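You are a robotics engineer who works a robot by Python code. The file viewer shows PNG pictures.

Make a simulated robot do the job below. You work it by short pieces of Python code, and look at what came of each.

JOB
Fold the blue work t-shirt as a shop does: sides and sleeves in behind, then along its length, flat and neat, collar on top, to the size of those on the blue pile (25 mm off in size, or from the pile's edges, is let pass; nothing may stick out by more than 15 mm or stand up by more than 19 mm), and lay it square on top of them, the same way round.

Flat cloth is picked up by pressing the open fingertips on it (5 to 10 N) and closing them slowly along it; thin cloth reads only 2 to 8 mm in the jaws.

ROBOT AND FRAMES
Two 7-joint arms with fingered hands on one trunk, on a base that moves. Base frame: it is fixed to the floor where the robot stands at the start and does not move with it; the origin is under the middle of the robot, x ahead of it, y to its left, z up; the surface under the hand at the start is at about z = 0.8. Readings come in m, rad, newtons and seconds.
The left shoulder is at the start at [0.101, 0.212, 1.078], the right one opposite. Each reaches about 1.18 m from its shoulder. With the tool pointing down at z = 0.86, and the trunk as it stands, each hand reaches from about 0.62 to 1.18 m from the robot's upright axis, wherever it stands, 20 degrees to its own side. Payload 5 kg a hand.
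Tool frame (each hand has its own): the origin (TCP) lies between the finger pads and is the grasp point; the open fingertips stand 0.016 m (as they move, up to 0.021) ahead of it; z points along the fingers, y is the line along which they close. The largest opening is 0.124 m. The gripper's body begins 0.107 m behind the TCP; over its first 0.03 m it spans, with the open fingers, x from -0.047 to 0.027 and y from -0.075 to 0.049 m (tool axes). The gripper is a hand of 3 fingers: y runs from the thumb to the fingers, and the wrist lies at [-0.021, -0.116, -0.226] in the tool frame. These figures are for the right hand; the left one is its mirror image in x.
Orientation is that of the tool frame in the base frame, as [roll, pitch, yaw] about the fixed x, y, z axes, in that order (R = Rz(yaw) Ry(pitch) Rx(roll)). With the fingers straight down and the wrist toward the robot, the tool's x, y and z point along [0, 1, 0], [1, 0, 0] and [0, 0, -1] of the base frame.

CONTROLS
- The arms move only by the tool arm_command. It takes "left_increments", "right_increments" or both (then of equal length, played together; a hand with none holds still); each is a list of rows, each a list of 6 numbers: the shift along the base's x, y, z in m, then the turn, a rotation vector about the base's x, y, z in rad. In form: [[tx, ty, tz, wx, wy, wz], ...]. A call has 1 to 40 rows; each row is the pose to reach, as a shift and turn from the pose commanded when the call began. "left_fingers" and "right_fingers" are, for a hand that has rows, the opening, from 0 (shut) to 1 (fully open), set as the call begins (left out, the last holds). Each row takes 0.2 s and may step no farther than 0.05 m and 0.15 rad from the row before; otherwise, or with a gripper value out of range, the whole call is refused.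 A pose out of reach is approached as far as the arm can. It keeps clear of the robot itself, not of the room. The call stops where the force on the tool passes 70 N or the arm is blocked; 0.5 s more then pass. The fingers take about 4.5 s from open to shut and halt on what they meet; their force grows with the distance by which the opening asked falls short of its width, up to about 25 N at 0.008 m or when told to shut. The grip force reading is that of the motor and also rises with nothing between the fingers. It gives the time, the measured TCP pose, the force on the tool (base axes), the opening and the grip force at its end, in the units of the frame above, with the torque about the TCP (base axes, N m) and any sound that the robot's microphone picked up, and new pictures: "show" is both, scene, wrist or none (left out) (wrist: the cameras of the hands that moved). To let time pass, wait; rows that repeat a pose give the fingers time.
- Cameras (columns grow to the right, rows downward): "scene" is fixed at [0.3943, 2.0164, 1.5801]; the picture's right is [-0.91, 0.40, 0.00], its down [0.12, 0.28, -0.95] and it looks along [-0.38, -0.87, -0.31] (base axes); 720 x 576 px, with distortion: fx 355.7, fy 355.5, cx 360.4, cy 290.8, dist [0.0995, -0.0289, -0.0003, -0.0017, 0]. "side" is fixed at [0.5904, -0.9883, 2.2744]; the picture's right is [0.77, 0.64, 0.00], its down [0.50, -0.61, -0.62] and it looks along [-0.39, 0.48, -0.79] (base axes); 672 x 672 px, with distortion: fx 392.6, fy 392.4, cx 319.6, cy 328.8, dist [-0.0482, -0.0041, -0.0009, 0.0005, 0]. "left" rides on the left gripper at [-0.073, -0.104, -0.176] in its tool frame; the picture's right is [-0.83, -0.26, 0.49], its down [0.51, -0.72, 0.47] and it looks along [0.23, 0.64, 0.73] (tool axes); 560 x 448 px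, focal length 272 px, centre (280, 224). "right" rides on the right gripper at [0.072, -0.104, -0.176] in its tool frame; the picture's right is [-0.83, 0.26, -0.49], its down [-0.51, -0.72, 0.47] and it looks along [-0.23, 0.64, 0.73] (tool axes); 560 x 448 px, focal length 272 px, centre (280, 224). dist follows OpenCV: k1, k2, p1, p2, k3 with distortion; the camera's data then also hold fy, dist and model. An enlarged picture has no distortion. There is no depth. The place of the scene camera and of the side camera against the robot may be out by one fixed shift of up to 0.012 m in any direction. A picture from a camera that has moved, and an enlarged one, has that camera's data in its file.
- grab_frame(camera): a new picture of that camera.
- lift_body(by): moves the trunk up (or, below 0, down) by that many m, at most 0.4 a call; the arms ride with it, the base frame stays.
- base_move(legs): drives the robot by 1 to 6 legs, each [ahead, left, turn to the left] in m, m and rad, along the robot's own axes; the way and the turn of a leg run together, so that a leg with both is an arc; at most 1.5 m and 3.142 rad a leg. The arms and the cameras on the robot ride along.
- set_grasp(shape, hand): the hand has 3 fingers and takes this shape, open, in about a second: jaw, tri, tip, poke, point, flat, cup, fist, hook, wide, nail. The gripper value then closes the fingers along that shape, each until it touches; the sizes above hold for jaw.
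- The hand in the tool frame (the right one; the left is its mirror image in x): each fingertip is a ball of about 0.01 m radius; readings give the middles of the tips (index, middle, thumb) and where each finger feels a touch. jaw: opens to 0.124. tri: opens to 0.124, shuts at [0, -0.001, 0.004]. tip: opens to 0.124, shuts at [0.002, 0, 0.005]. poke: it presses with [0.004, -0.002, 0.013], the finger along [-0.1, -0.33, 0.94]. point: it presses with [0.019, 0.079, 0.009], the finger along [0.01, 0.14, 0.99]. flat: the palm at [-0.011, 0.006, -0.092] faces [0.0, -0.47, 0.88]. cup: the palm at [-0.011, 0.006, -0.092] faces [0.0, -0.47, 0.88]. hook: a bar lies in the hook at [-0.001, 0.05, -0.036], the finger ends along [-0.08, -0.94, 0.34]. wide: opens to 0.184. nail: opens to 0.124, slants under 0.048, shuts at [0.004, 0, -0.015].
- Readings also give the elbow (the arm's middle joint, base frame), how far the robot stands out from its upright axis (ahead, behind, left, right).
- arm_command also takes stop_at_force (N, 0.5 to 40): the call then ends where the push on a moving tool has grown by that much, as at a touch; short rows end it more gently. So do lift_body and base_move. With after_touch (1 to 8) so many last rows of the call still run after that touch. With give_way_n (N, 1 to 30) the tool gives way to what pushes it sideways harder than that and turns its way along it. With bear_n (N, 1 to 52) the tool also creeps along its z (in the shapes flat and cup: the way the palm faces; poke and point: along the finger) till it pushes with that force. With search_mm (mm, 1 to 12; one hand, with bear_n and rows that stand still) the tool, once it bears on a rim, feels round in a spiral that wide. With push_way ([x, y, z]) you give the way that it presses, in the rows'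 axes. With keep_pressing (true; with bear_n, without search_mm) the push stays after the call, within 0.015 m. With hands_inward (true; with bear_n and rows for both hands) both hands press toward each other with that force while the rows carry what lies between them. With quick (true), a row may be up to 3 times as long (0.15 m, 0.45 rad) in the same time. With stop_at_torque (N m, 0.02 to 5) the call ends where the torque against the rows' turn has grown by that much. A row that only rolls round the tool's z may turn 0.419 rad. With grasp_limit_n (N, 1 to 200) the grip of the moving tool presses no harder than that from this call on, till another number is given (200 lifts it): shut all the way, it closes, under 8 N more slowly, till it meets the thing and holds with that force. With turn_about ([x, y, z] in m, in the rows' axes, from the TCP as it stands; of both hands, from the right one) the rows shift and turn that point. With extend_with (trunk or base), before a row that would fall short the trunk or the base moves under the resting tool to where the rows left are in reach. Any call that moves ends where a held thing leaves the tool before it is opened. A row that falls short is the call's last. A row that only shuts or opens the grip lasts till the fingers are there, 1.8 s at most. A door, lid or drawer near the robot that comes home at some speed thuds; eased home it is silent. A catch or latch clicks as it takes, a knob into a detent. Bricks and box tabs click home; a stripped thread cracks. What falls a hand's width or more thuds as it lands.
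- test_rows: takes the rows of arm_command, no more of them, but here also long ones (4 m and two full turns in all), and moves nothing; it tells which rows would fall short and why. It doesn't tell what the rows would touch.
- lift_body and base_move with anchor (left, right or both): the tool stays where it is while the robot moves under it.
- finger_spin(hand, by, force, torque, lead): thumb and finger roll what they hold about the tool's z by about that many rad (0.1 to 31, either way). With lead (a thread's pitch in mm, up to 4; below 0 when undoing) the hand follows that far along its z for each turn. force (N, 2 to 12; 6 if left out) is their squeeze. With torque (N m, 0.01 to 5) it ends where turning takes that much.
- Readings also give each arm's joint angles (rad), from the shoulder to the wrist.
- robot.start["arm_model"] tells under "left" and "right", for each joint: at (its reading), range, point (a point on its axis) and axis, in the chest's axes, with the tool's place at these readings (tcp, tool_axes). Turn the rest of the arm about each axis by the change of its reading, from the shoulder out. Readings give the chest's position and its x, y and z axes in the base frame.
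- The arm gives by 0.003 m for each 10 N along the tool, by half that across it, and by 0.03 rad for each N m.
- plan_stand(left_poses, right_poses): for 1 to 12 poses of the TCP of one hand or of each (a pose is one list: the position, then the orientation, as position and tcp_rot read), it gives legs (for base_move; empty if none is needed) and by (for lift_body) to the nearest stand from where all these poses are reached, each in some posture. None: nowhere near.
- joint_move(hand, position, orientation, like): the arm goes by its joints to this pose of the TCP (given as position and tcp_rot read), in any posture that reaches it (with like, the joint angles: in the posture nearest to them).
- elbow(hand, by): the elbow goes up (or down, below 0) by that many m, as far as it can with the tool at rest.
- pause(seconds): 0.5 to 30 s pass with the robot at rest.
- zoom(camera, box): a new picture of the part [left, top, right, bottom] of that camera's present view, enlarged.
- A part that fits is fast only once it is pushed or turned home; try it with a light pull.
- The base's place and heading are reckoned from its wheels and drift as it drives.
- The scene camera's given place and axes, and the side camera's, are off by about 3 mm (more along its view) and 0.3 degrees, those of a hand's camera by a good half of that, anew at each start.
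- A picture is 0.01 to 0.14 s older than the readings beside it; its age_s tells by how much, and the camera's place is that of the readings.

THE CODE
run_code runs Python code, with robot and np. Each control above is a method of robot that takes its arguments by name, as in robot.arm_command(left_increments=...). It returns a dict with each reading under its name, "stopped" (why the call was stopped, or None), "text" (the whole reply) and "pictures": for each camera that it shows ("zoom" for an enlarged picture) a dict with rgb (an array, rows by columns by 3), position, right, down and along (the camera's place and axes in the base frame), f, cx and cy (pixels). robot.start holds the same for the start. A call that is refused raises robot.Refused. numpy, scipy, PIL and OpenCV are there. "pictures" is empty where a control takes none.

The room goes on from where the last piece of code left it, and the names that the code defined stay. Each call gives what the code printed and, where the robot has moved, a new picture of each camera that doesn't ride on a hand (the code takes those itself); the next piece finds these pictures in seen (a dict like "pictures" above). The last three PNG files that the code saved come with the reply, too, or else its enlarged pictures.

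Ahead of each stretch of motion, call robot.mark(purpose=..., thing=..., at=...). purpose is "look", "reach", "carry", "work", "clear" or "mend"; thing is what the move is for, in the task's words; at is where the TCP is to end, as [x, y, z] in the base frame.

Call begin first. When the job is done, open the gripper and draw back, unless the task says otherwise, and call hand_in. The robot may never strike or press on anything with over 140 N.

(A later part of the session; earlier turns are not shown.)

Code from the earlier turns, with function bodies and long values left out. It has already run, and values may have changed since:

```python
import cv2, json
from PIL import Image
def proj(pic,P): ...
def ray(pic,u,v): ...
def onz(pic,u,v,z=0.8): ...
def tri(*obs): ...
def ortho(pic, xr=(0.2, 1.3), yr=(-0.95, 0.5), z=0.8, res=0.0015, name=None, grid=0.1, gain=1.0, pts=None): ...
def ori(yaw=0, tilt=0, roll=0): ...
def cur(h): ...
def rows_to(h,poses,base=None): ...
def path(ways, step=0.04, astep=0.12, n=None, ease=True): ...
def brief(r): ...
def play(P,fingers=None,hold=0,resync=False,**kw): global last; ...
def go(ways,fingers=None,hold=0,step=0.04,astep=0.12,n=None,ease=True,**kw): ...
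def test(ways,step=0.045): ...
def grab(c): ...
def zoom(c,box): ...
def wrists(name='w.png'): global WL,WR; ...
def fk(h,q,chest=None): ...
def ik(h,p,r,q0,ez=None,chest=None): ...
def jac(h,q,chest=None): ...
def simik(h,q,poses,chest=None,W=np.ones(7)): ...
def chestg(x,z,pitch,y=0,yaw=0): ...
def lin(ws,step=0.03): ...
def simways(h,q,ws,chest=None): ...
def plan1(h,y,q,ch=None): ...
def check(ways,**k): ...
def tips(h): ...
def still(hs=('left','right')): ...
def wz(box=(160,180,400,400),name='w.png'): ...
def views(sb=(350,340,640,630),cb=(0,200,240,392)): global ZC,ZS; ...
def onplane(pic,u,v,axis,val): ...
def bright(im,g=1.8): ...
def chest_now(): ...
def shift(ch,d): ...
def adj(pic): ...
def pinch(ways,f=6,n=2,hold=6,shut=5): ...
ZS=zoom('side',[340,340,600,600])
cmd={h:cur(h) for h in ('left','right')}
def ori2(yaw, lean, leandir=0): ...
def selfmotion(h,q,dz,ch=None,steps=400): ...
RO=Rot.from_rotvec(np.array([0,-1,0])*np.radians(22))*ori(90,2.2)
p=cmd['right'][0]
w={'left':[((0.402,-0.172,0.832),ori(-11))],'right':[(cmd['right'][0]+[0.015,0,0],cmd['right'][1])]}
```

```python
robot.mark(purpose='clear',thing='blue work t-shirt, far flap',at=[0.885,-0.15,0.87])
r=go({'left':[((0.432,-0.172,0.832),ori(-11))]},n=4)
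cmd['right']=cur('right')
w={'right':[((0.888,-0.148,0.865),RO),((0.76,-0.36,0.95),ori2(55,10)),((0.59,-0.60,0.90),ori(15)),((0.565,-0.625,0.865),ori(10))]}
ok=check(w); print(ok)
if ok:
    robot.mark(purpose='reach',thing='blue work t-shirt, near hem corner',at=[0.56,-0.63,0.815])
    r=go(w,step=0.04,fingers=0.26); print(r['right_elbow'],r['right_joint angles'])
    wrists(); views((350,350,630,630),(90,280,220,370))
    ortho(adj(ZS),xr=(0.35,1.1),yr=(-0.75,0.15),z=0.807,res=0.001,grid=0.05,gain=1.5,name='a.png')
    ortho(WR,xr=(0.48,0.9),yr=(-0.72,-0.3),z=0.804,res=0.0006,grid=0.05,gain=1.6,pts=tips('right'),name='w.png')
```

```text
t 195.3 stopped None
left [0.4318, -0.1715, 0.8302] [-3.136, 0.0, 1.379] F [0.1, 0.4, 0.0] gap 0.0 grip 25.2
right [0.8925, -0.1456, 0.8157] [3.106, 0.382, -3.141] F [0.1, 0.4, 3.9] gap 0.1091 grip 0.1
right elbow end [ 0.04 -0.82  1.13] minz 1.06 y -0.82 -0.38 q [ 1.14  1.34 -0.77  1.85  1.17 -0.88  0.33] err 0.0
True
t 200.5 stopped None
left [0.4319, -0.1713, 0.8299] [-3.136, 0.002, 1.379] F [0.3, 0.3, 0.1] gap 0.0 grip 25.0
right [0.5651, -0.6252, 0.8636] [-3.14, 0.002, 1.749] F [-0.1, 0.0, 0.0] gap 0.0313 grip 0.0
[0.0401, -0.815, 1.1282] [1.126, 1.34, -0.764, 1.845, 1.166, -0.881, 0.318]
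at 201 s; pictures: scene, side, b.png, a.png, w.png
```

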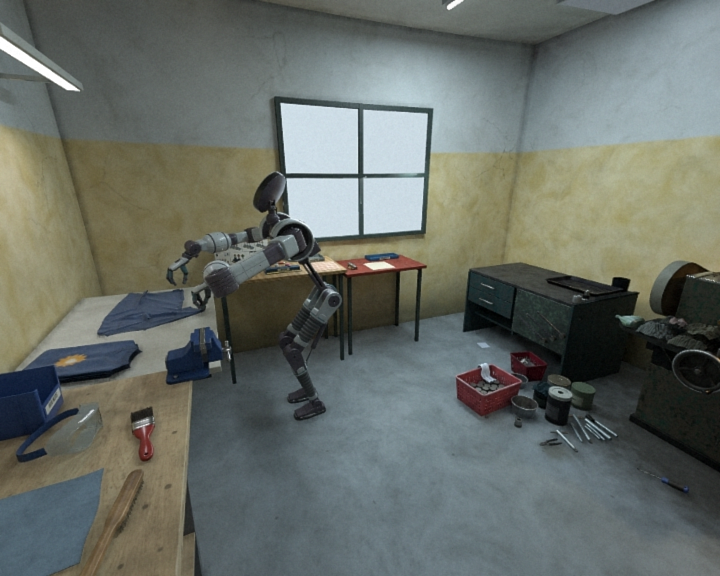

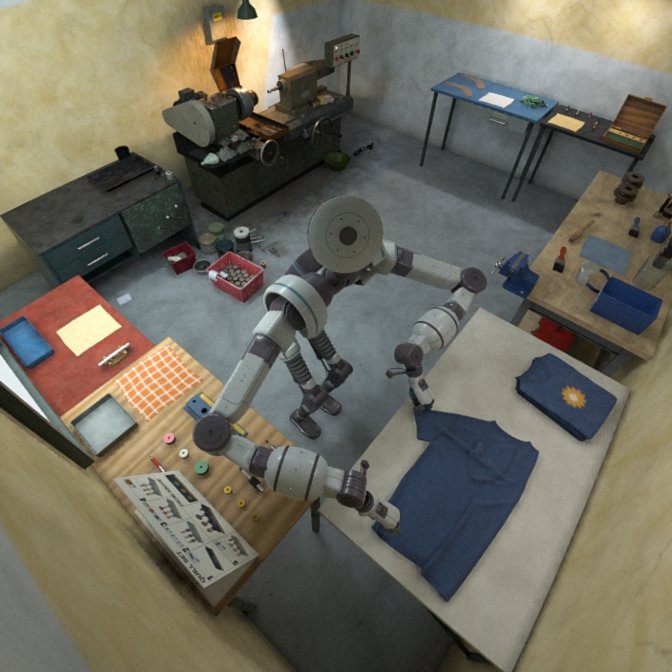

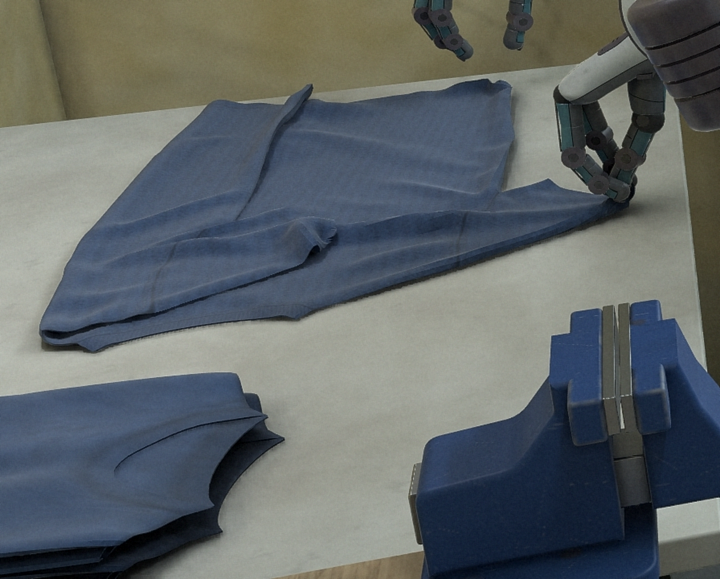

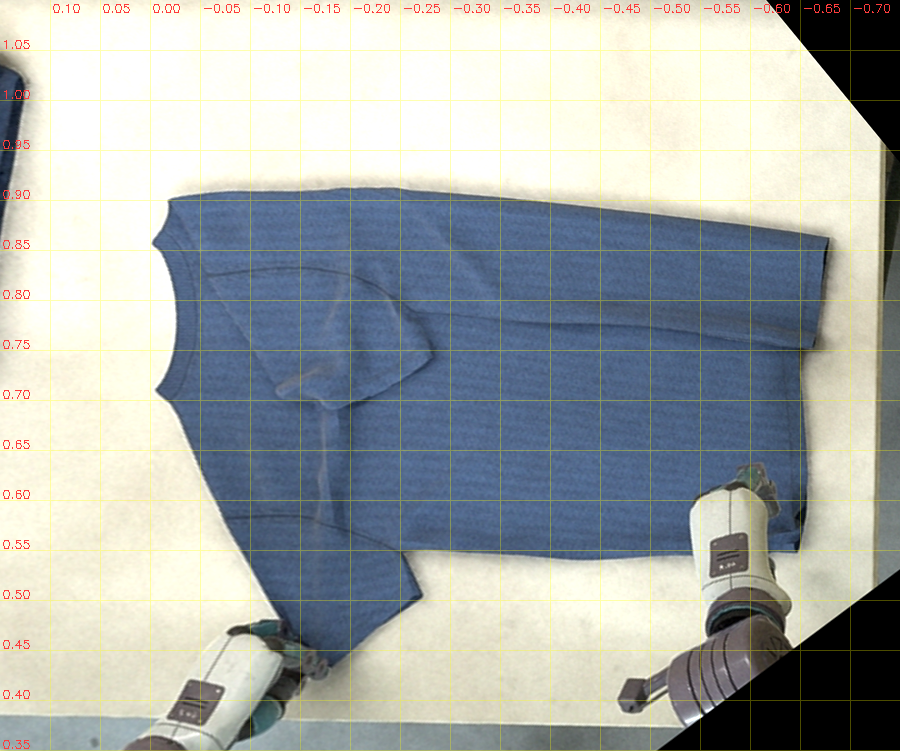

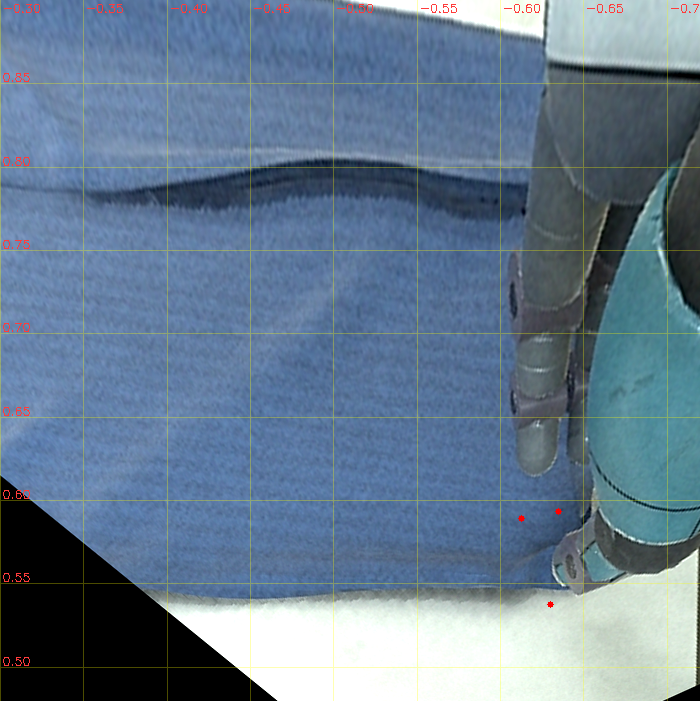

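```python
robot.mark(purpose='clear',thing='blue work t-shirt, near sleeve tip',at=[0.425,-0.172,0.822])
r=go({'left':[((0.425,-0.172,0.822),ori(-11))]},n=2)
r=play(still(['left']),fingers=0.23,hold=1)
robot.mark(purpose='reach',thing='blue work t-shirt, near shoulder and near hem corner',at=[0.645,-0.075,0.816])
w={'left':[((0.43,-0.17,0.865),ori(-11)),((0.60,-0.09,0.87),ori(0)),((0.645,-0.075,0.83),ori(5))],
   'right':[((0.565,-0.625,0.862),ori(10)),((0.562,-0.622,0.85),ori(6)),((0.56,-0.62,0.83),ori(4))]}
print(check(w))
r=go(w,step=0.04)
r=play(still(),hold=7,bear_n=6,resync=True,keep_pressing=True)
r=play(still(['right']),fingers=0.0,hold=5,bear_n=6,resync=True,grasp_limit_n=15); print(r['right_fingertips'])
robot.mark(purpose='mend',thing='blue work t-shirt, stretch the near side straight',at=[0.55,-0.665,0.826])
r=go({'right':[((0.556,-0.635,0.827),ori(3)),((0.553,-0.668,0.826),ori(0))]},step=0.012,stop_at_force=4)
wrists(); views((350,350,630,630),(90,280,220,370))
ortho(adj(ZS),xr=(0.35,1.1),yr=(-0.75,0.15),z=0.807,res=0.001,grid=0.05,gain=1.5,name='a.png')
Image.fromarray(bright(np.hstack([WL['rgb'],WR['rgb']]),1.3)).save('w.png')
```

```text
t 201.3 stopped None
left [0.4254, -0.1709, 0.8199] [-3.136, 0.0, 1.379] F [0.6, 0.2, 0.4] gap 0.0 grip 24.7
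right [0.5655, -0.6251, 0.8639] [-3.138, 0.002, 1.751] F [0.0, 0.0, 0.2] gap 0.0313 grip 0.0
t 202.7 stopped None
left [0.4252, -0.171, 0.8198] [-3.136, 0.0, 1.379] F [0.4, 0.3, 0.3] gap 0.0292 grip 0.0
right [0.5654, -0.625, 0.8639] [-3.138, 0.002, 1.751] F [-0.1, 0.0, 0.1] gap 0.0313 grip 0.1
left elbow end [0.34 0.33 1.12] minz 1.1 y 0.31 0.35 q [ 1.83  0.66 -1.61  1.83  0.69 -1.3   1.42] err 0.0
right elbow end [ 0.04 -0.81  1.12] minz 1.12 y -0.82 -0.81 q [ 1.08  1.33 -0.78  1.87  1.01 -0.87  0.52] err 0.0
True
t 205.4 stopped None
left [0.6455, -0.0742, 0.8274] [-3.131, -0.004, 1.656] F [0.1, 0.6, 0.0] gap 0.0292 grip 0.1
right [0.5602, -0.6206, 0.8286] [-3.138, 0.0, 1.644] F [-0.2, -0.1, 0.2] gap 0.0313 grip 0.0
t 207.6 stopped None
left [0.6446, -0.0744, 0.8151] [-3.14, 0.0, 1.656] F [0.7, 1.0, 6.3] gap 0.0274 grip 0.2
right [0.5606, -0.6197, 0.8146] [3.138, 0.0, 1.644] F [0.5, -1.3, 6.0] gap 0.0313 grip 0.0
t 210.6 stopped None
left [0.6445, -0.0747, 0.8149] [-3.137, 0.0, 1.656] F [0.8, -0.1, 5.6] gap 0.0274 grip 0.0
right [0.5602, -0.6195, 0.8148] [-3.14, 0.0, 1.644] F [1.1, 0.2, 5.5] gap 0.0 grip 15.0
[[0.0081, 0.0046, 0.0058], [-0.0146, 0.0044, 0.005], [0.0002, -0.0134, 0.0049]]
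t 213.3 stopped None
left [0.6447, -0.0749, 0.8149] [-3.138, 0.0, 1.655] F [0.0, 0.1, 5.5] gap 0.0292 grip 0.1
right [0.5532, -0.6683, 0.8228] [3.138, -0.002, 1.574] F [0.2, 1.4, 0.6] gap 0.0 grip 14.9
at 213 s; pictures: scene, side, b.png, a.png, w.png
```

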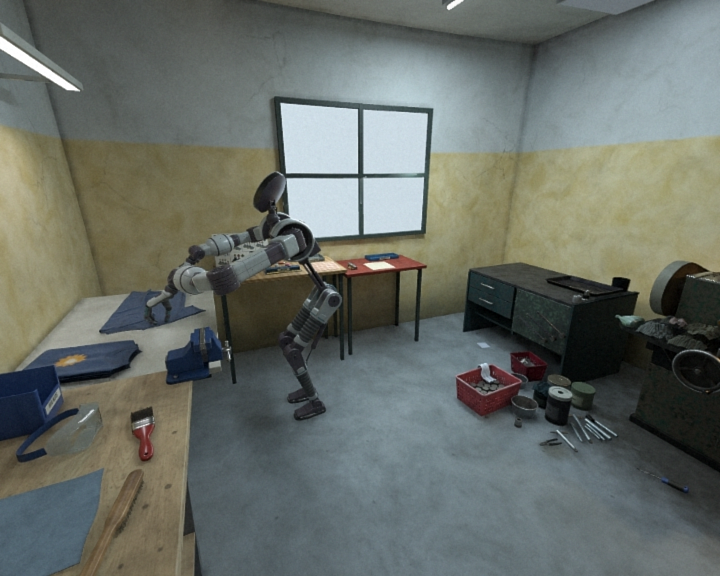

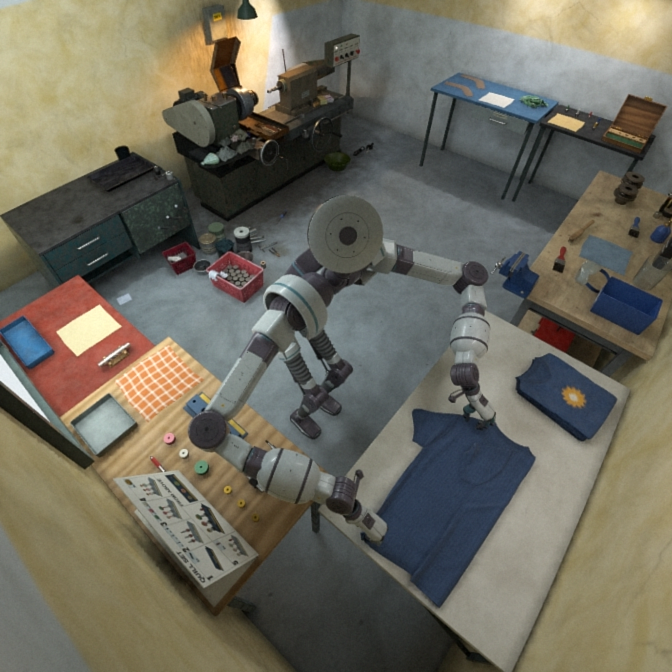

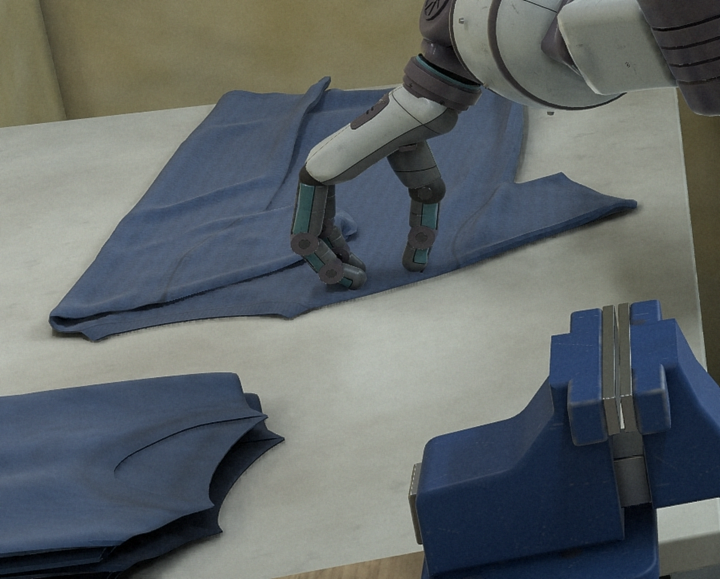

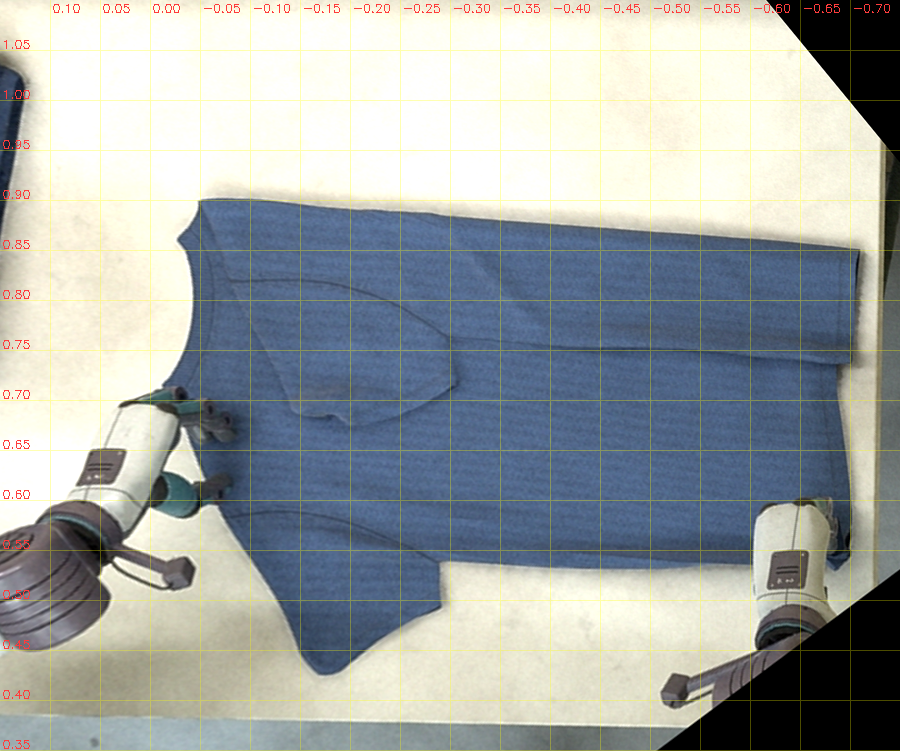

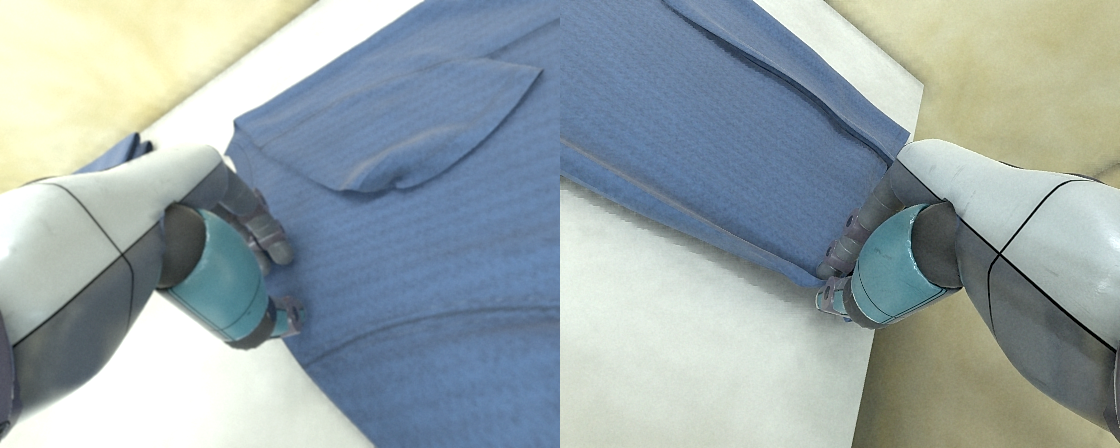

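```python
robot.mark(purpose='work',thing='blue work t-shirt, slide it clear of the table end',at=[0.648,-0.022,0.815])
cmd['left']=cur('left')
pl=cmd['left'][0]
r=go({'left':[(pl+[0.003,0.052,0],cmd['left'][1])],'right':[((0.556,-0.611,0.826),ori(0))]},n=8)
robot.mark(purpose='reach',thing='blue work t-shirt, near sleeve tip',at=[0.44,-0.125,0.815])
w={'left':[((0.645,-0.025,0.855),ori(3)),((0.50,-0.10,0.875),ori(-6)),((0.44,-0.125,0.85),ori(-8))]}
r=go(w,step=0.04,fingers=0.21)
wrists(); views((350,350,630,630),(90,280,220,370))
ortho(adj(ZS),xr=(0.35,1.1),yr=(-0.75,0.15),z=0.807,res=0.001,grid=0.05,gain=1.5,name='a.png')
ortho(WL,xr=(0.36,0.8),yr=(-0.4,0.05),z=0.803,res=0.0007,grid=0.05,gain=1.6,pts=tips('left'),name='w.png')
```

```text
t 215.5 stopped None
left [0.6481, -0.0233, 0.815] [-3.138, 0.002, 1.655] F [0.3, -2.0, 5.8] gap 0.0281 grip 0.2
right [0.556, -0.6114, 0.8232] [3.138, 0.0, 1.574] F [-0.3, 0.1, 0.3] gap 0.0 grip 15.1
t 216.4 stopped stopped in row 3 (left hand): the held thing left the tool; the commanded pose is now the measured one
left [0.6373, -0.0285, 0.8575] [-3.141, 0.0, 1.606] F [0.3, 0.4, 0.1] gap 0.0266 grip 0.0
right [0.5563, -0.6118, 0.8231] [3.138, -0.002, 1.574] F [-0.2, -0.1, 0.3] gap 0.0 grip 14.6
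at 216 s; pictures: scene, side, b.png, a.png, w.png
```

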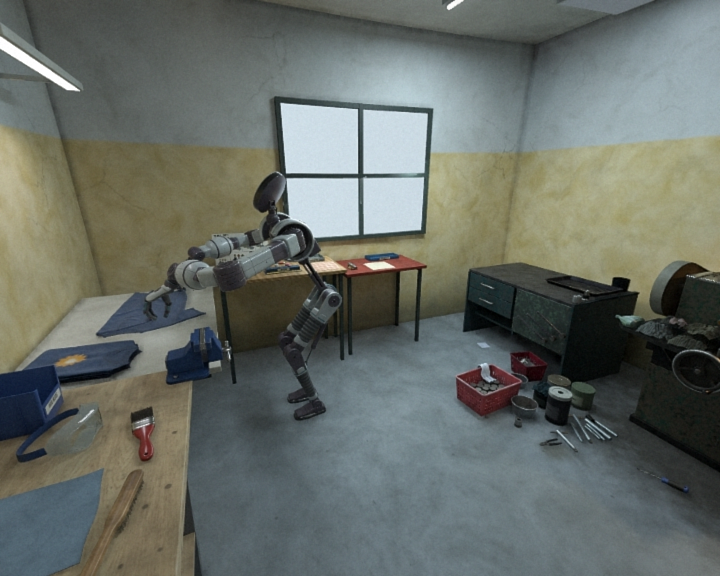

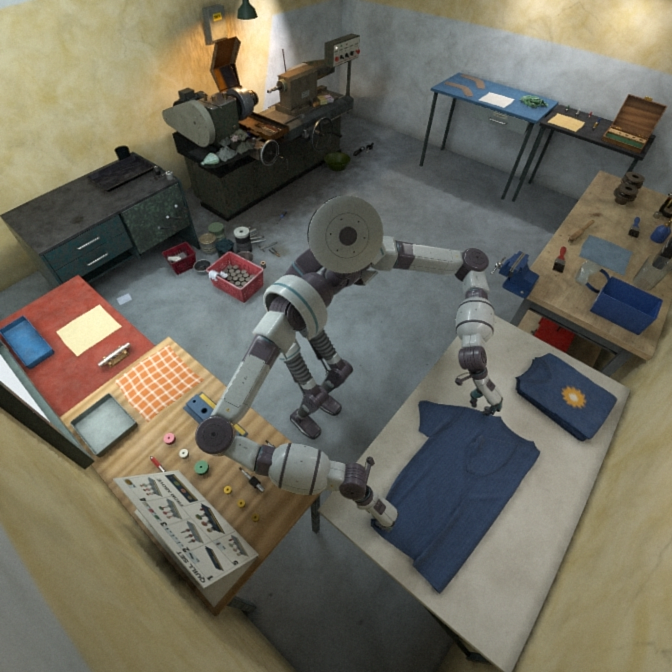

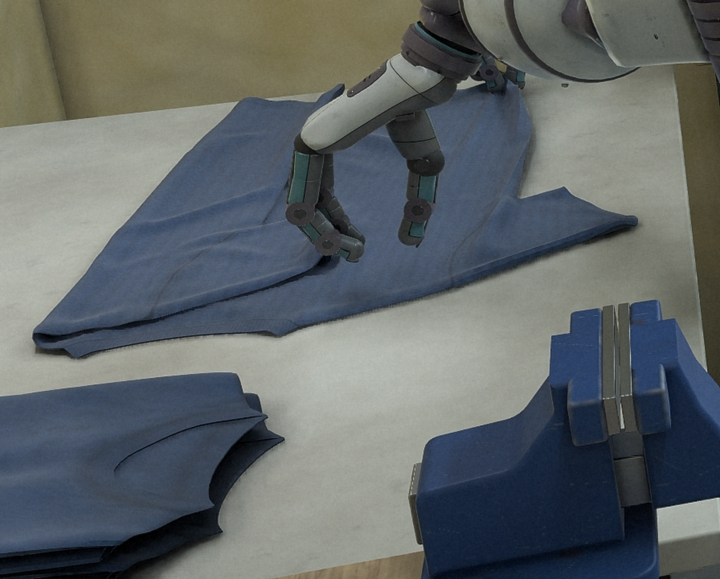

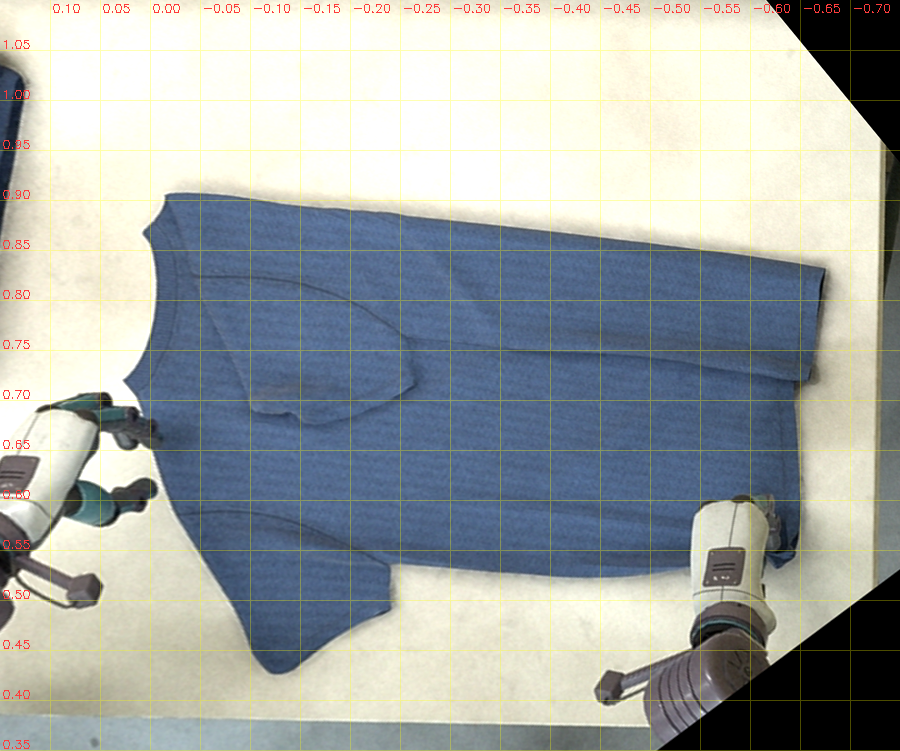

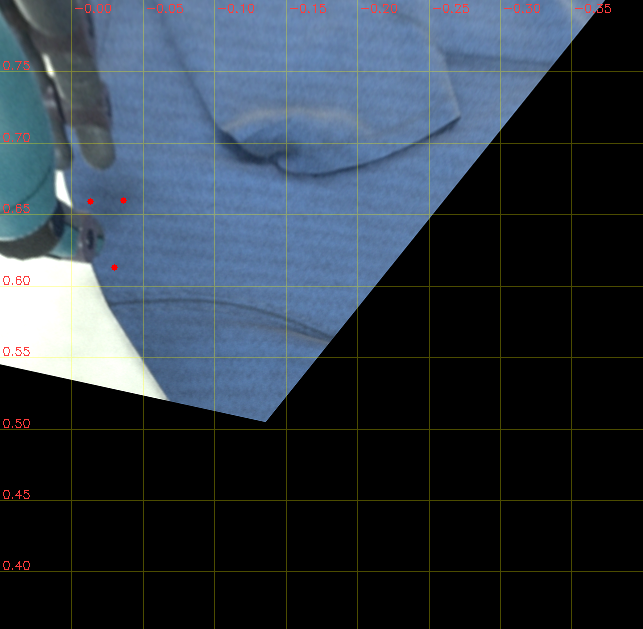

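```python
robot.mark(purpose='reach',thing='blue work t-shirt, near sleeve tip',at=[0.438,-0.128,0.815])
w={'left':[((0.50,-0.10,0.872),ori(-9)),((0.439,-0.128,0.835),ori(-14))]}
r=go(w,step=0.04)
wrists()
ortho(WL,xr=(0.36,0.66),yr=(-0.3,0.0),z=0.803,res=0.0006,grid=0.05,gain=1.6,pts=tips('left'),name='w.png')
print(tips('left').round(3))
```

```text
t 218.8 stopped None
left [0.4385, -0.1281, 0.8343] [3.138, -0.003, 1.33] F [0.5, 0.1, 0.0] gap 0.0266 grip 0.0
right [0.5566, -0.6117, 0.8228] [3.138, 0.0, 1.574] F [0.0, -0.2, 0.1] gap 0.0 grip 15.1
[[ 0.458 -0.142  0.829]
 [ 0.464 -0.119  0.829]
 [ 0.415 -0.123  0.832]]
at 219 s; pictures: scene, side, w.png
```

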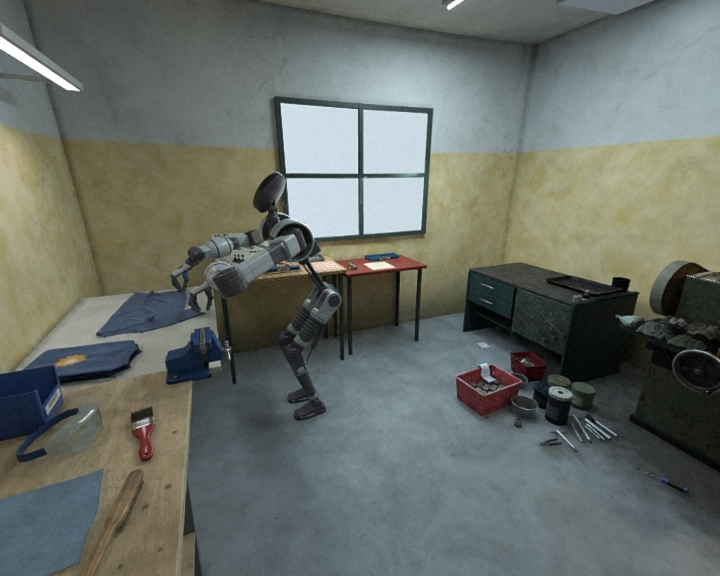

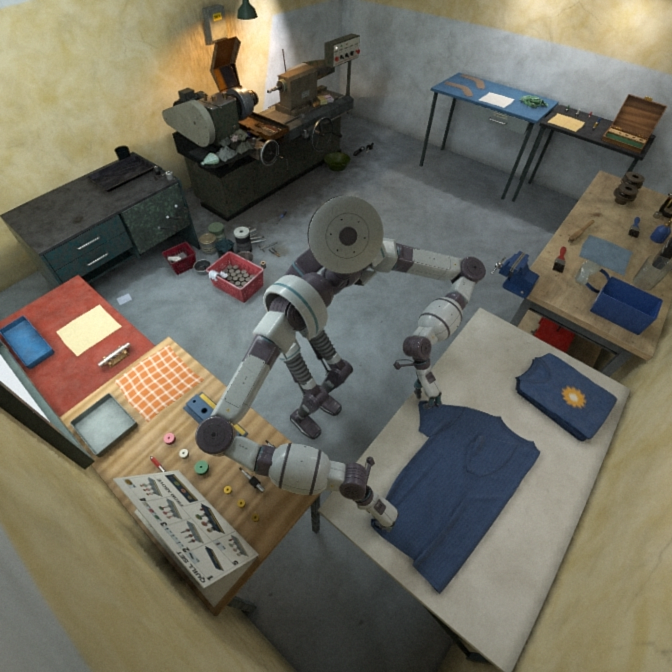

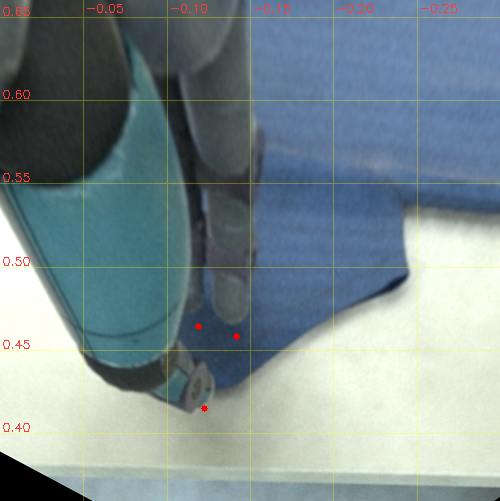

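```python
a=zoom('right',[150,220,310,348])
Image.fromarray(bright(a['rgb'],1.7)).save('a.png')
s=zoom('side',[355,495,415,555])
Image.fromarray(bright(s['rgb'],1.7)).save('b.png')
a=zoom('left',[340,0,560,176])
Image.fromarray(bright(a['rgb'],1.6)).save('c.png')
```

```text
at 219 s; pictures: a.png, b.png, c.png
```

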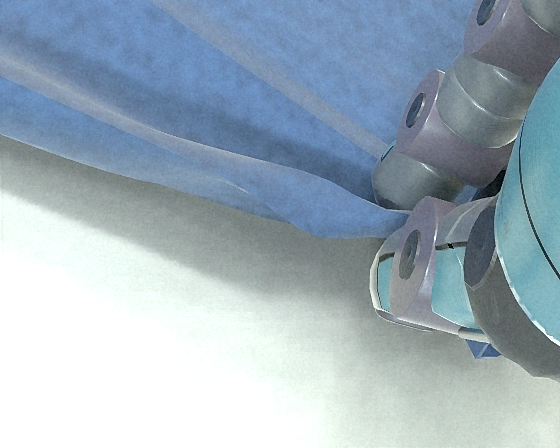

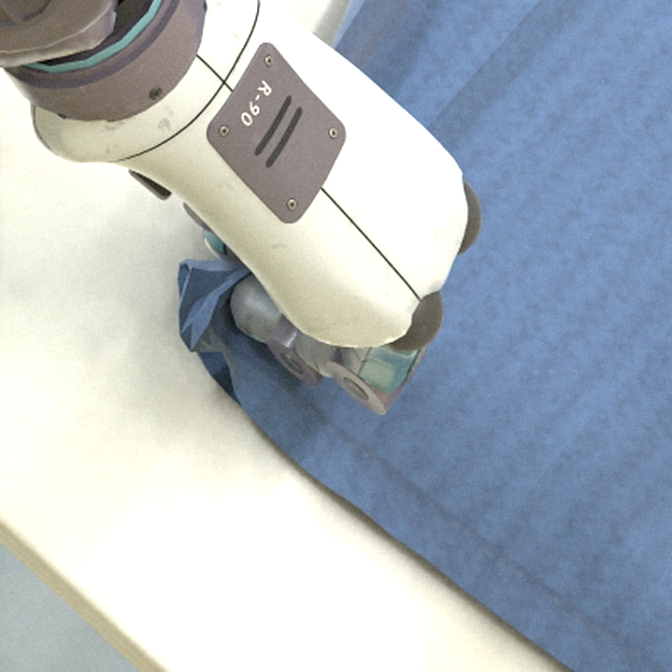

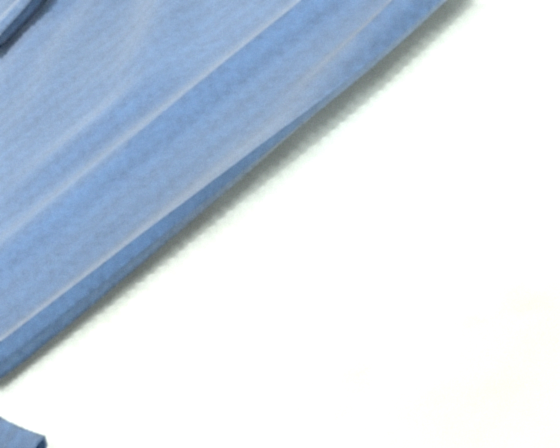

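```python
RL=ori(-55,22)
w={'left':[((0.47,-0.16,0.90),ori(-20,5)),((0.68,-0.42,0.93),ori(-45,18)),((0.688,-0.575,0.87),RL),((0.688,-0.592,0.832),RL)]}
ok=check(w); print(ok); t=test(w)
if ok and 'every row' in t['text']:
    robot.mark(purpose='mend',thing='blue work t-shirt, smooth the near hem corner',at=[0.688,-0.592,0.818])
    r=go(w,step=0.042,fingers=0.12)
    r=play(still(['left']),hold=7,bear_n=8,push_way=[0,0,-1],keep_pressing=True,resync=True)
    r=go({'right':[((0.515,-0.608,0.828),ori(-3))]},n=8,grasp_limit_n=2,stop_at_force=6)
    a=zoom('right',[60,160,330,376]); Image.fromarray(bright(a['rgb'],1.6)).save('a.png')
    s=zoom('side',[345,480,455,590]); Image.fromarray(bright(s['rgb'],1.6)).save('b.png')
```

```text
left elbow end [ 0.4  -0.04  1.1 ] minz 1.1 y -0.04 0.36 q [ 1.82 -0.15 -1.71  0.99  0.89 -0.38  0.6 ] err 0.0
True
every row is in reach
left fingertips at the last pose, as now bent (base frame): [[0.695, -0.616, 0.836], [0.714, -0.602, 0.836], [0.676, -0.575, 0.82]]
t 223.0 stopped None
left [0.6881, -0.5919, 0.8321] [2.758, -0.002, 0.608] F [-0.5, -0.3, 0.5] gap 0.0151 grip 0.1
right [0.5565, -0.6115, 0.8229] [3.138, 0.0, 1.574] F [-0.1, -0.3, 0.7] gap 0.0 grip 15.0
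t 225.2 stopped None
left [0.6875, -0.5915, 0.8205] [2.756, -0.001, 0.608] F [0.6, 0.4, 8.4] gap 0.0166 grip 0.1
right [0.556, -0.6112, 0.8234] [3.138, 0.0, 1.574] F [0.1, -0.2, 0.3] gap 0.0 grip 15.4
t 227.6 stopped None
left [0.6876, -0.5924, 0.8228] [2.758, 0.002, 0.608] F [-1.1, -1.5, 8.8] gap 0.0162 grip 0.1
right [0.5152, -0.6084, 0.8255] [3.137, 0.0, 1.524] F [2.1, 0.7, 0.2] gap 0.0 grip 2.5
at 228 s; pictures: scene, side, a.png, b.png
```

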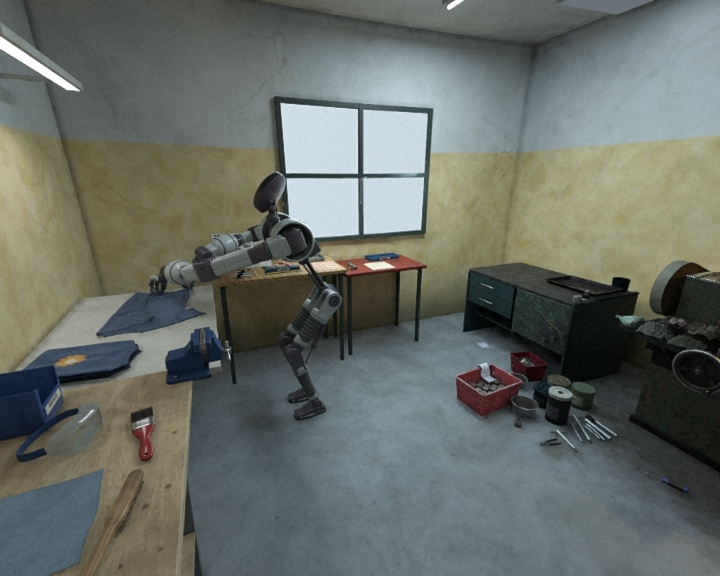

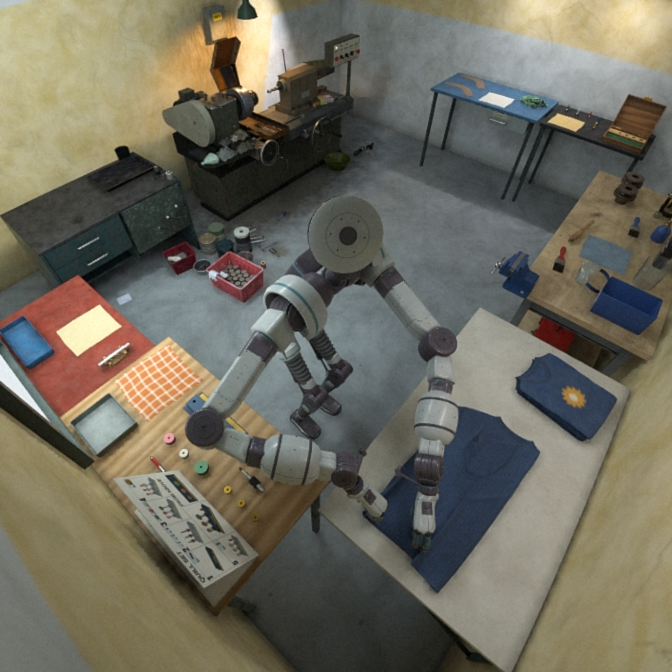

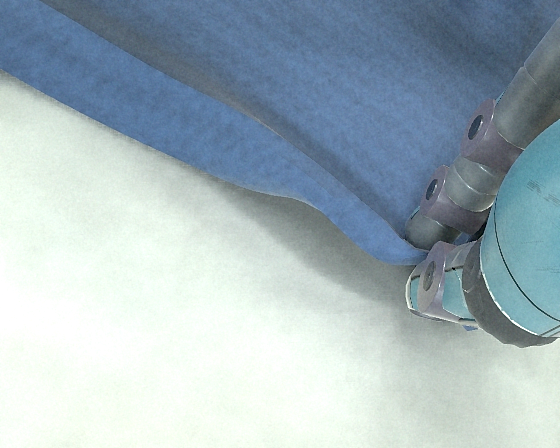

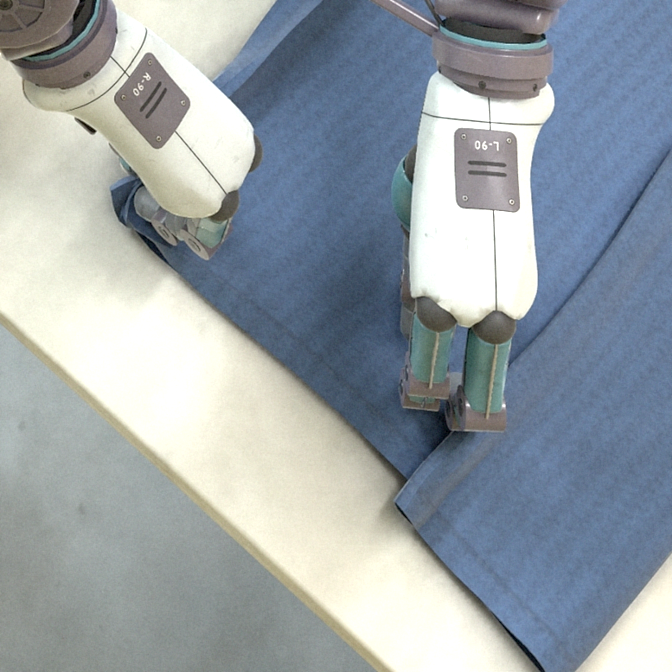

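```python
robot.mark(purpose='mend',thing='blue work t-shirt, smooth the near hem corner',at=[0.492,-0.606,0.826])
r=go({'right':[((0.492,-0.606,0.828),ori(-4))]},n=6,grasp_limit_n=1,stop_at_force=6)
a=zoom('right',[60,160,330,376]); Image.fromarray(bright(a['rgb'],1.6)).save('a.png')
s=zoom('side',[345,480,455,590]); Image.fromarray(bright(s['rgb'],1.6)).save('b.png')
```

```text
t 229.4 stopped None
left [0.6863, -0.5921, 0.8215] [2.759, 0.001, 0.609] F [-3.6, 0.1, 4.5] gap 0.0158 grip 7.3
right [0.4931, -0.6063, 0.8252] [3.137, -0.005, 1.508] F [3.5, 0.7, -0.1] gap 0.0 grip 1.2
at 230 s; pictures: scene, side, a.png, b.png
```

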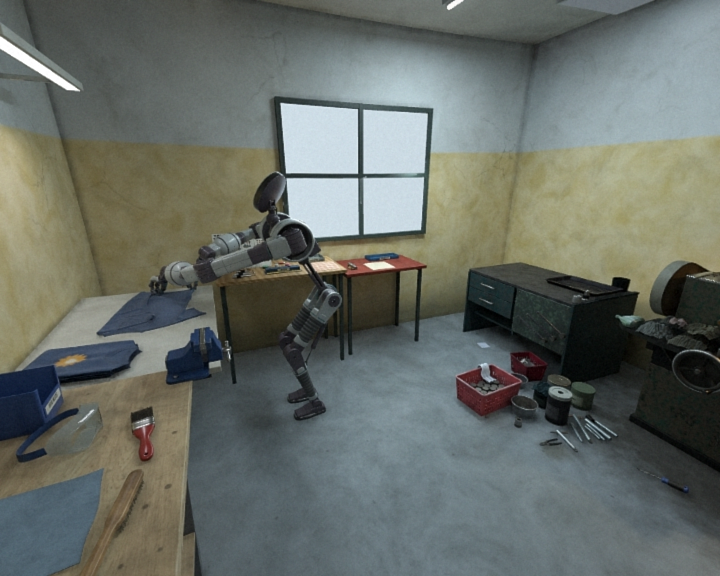

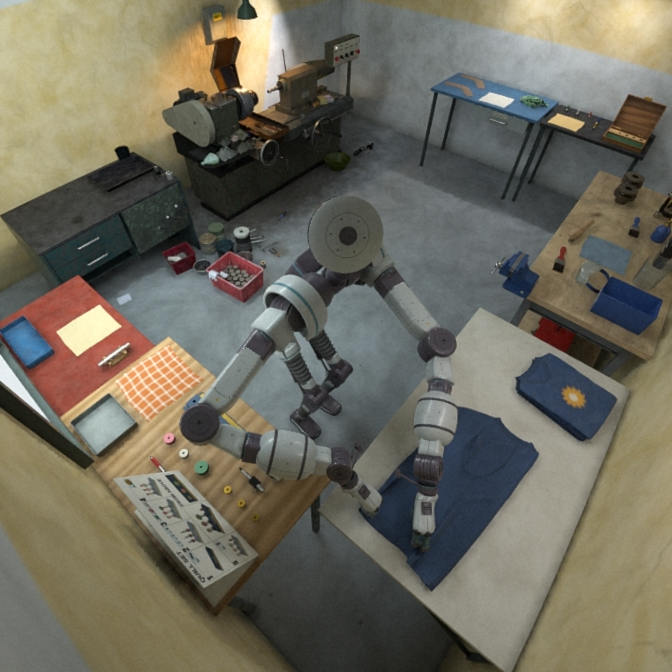

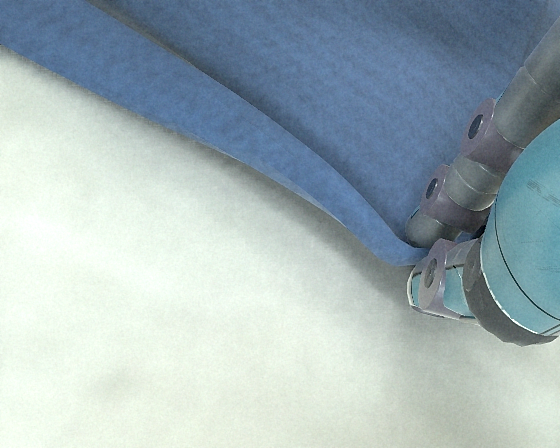

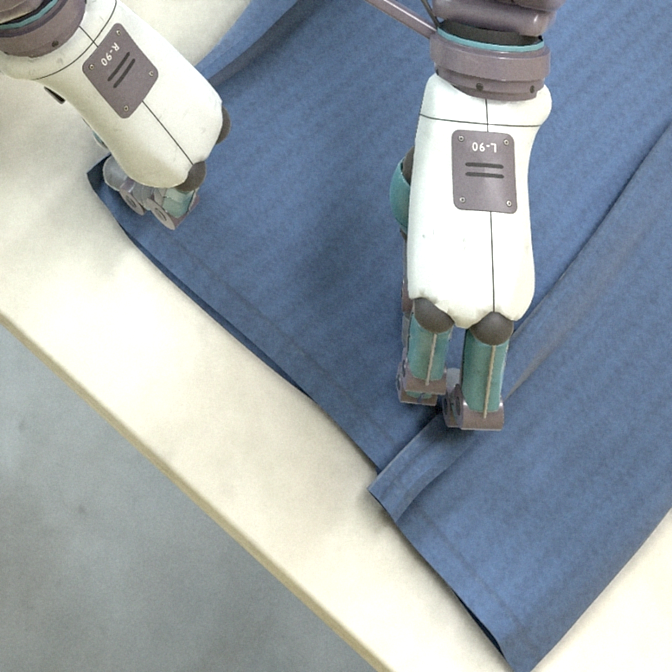

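```python
robot.mark(purpose='mend',thing='blue work t-shirt, smooth the near hem corner',at=[0.508,-0.608,0.826])
r=go({'right':[((0.508,-0.608,0.827),ori(-5))]},n=3,grasp_limit_n=15)
cmd['left']=cur('left')
robot.mark(purpose='reach',thing='blue work t-shirt, near sleeve tip',at=[0.438,-0.128,0.815])
w={'left':[((0.686,-0.585,0.87),RL),((0.66,-0.40,0.93),ori(-42,16)),((0.47,-0.16,0.89),ori(-18,3)),((0.439,-0.129,0.84),ori(-14))]}
r=go(w,step=0.042,fingers=0.21)
wrists(); views((350,350,630,630),(90,280,220,370))
ortho(adj(ZS),xr=(0.35,1.1),yr=(-0.75,0.15),z=0.807,res=0.001,grid=0.05,gain=1.5,name='a.png')
a=ortho(WL,xr=(0.36,0.66),yr=(-0.3,0.0),z=0.803,res=0.0006,grid=0.05,gain=1.6,pts=tips('left'))
b=cv2.resize(bright(zoom('right',[60,160,330,376])['rgb'],1.6),(625,a.shape[0]))
Image.fromarray(np.hstack([a,b])).save('w.png')
```

```text
t 231.7 stopped None
left [0.6874, -0.5925, 0.818] [2.756, 0.0, 0.607] F [-1.6, 0.2, 8.0] gap 0.0115 grip 0.6
right [0.5076, -0.6085, 0.8246] [3.136, -0.004, 1.491] F [-0.2, -0.4, 0.1] gap 0.0 grip 15.3
t 236.0 stopped None
left [0.4392, -0.128, 0.8352] [-3.14, 0.0, 1.326] F [0.0, 0.0, 0.2] gap 0.0248 grip 0.0
right [0.5088, -0.6091, 0.8235] [3.138, -0.004, 1.491] F [0.0, -0.1, 0.5] gap 0.0 grip 14.9
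at 236 s; pictures: scene, side, b.png, a.png, w.png
```

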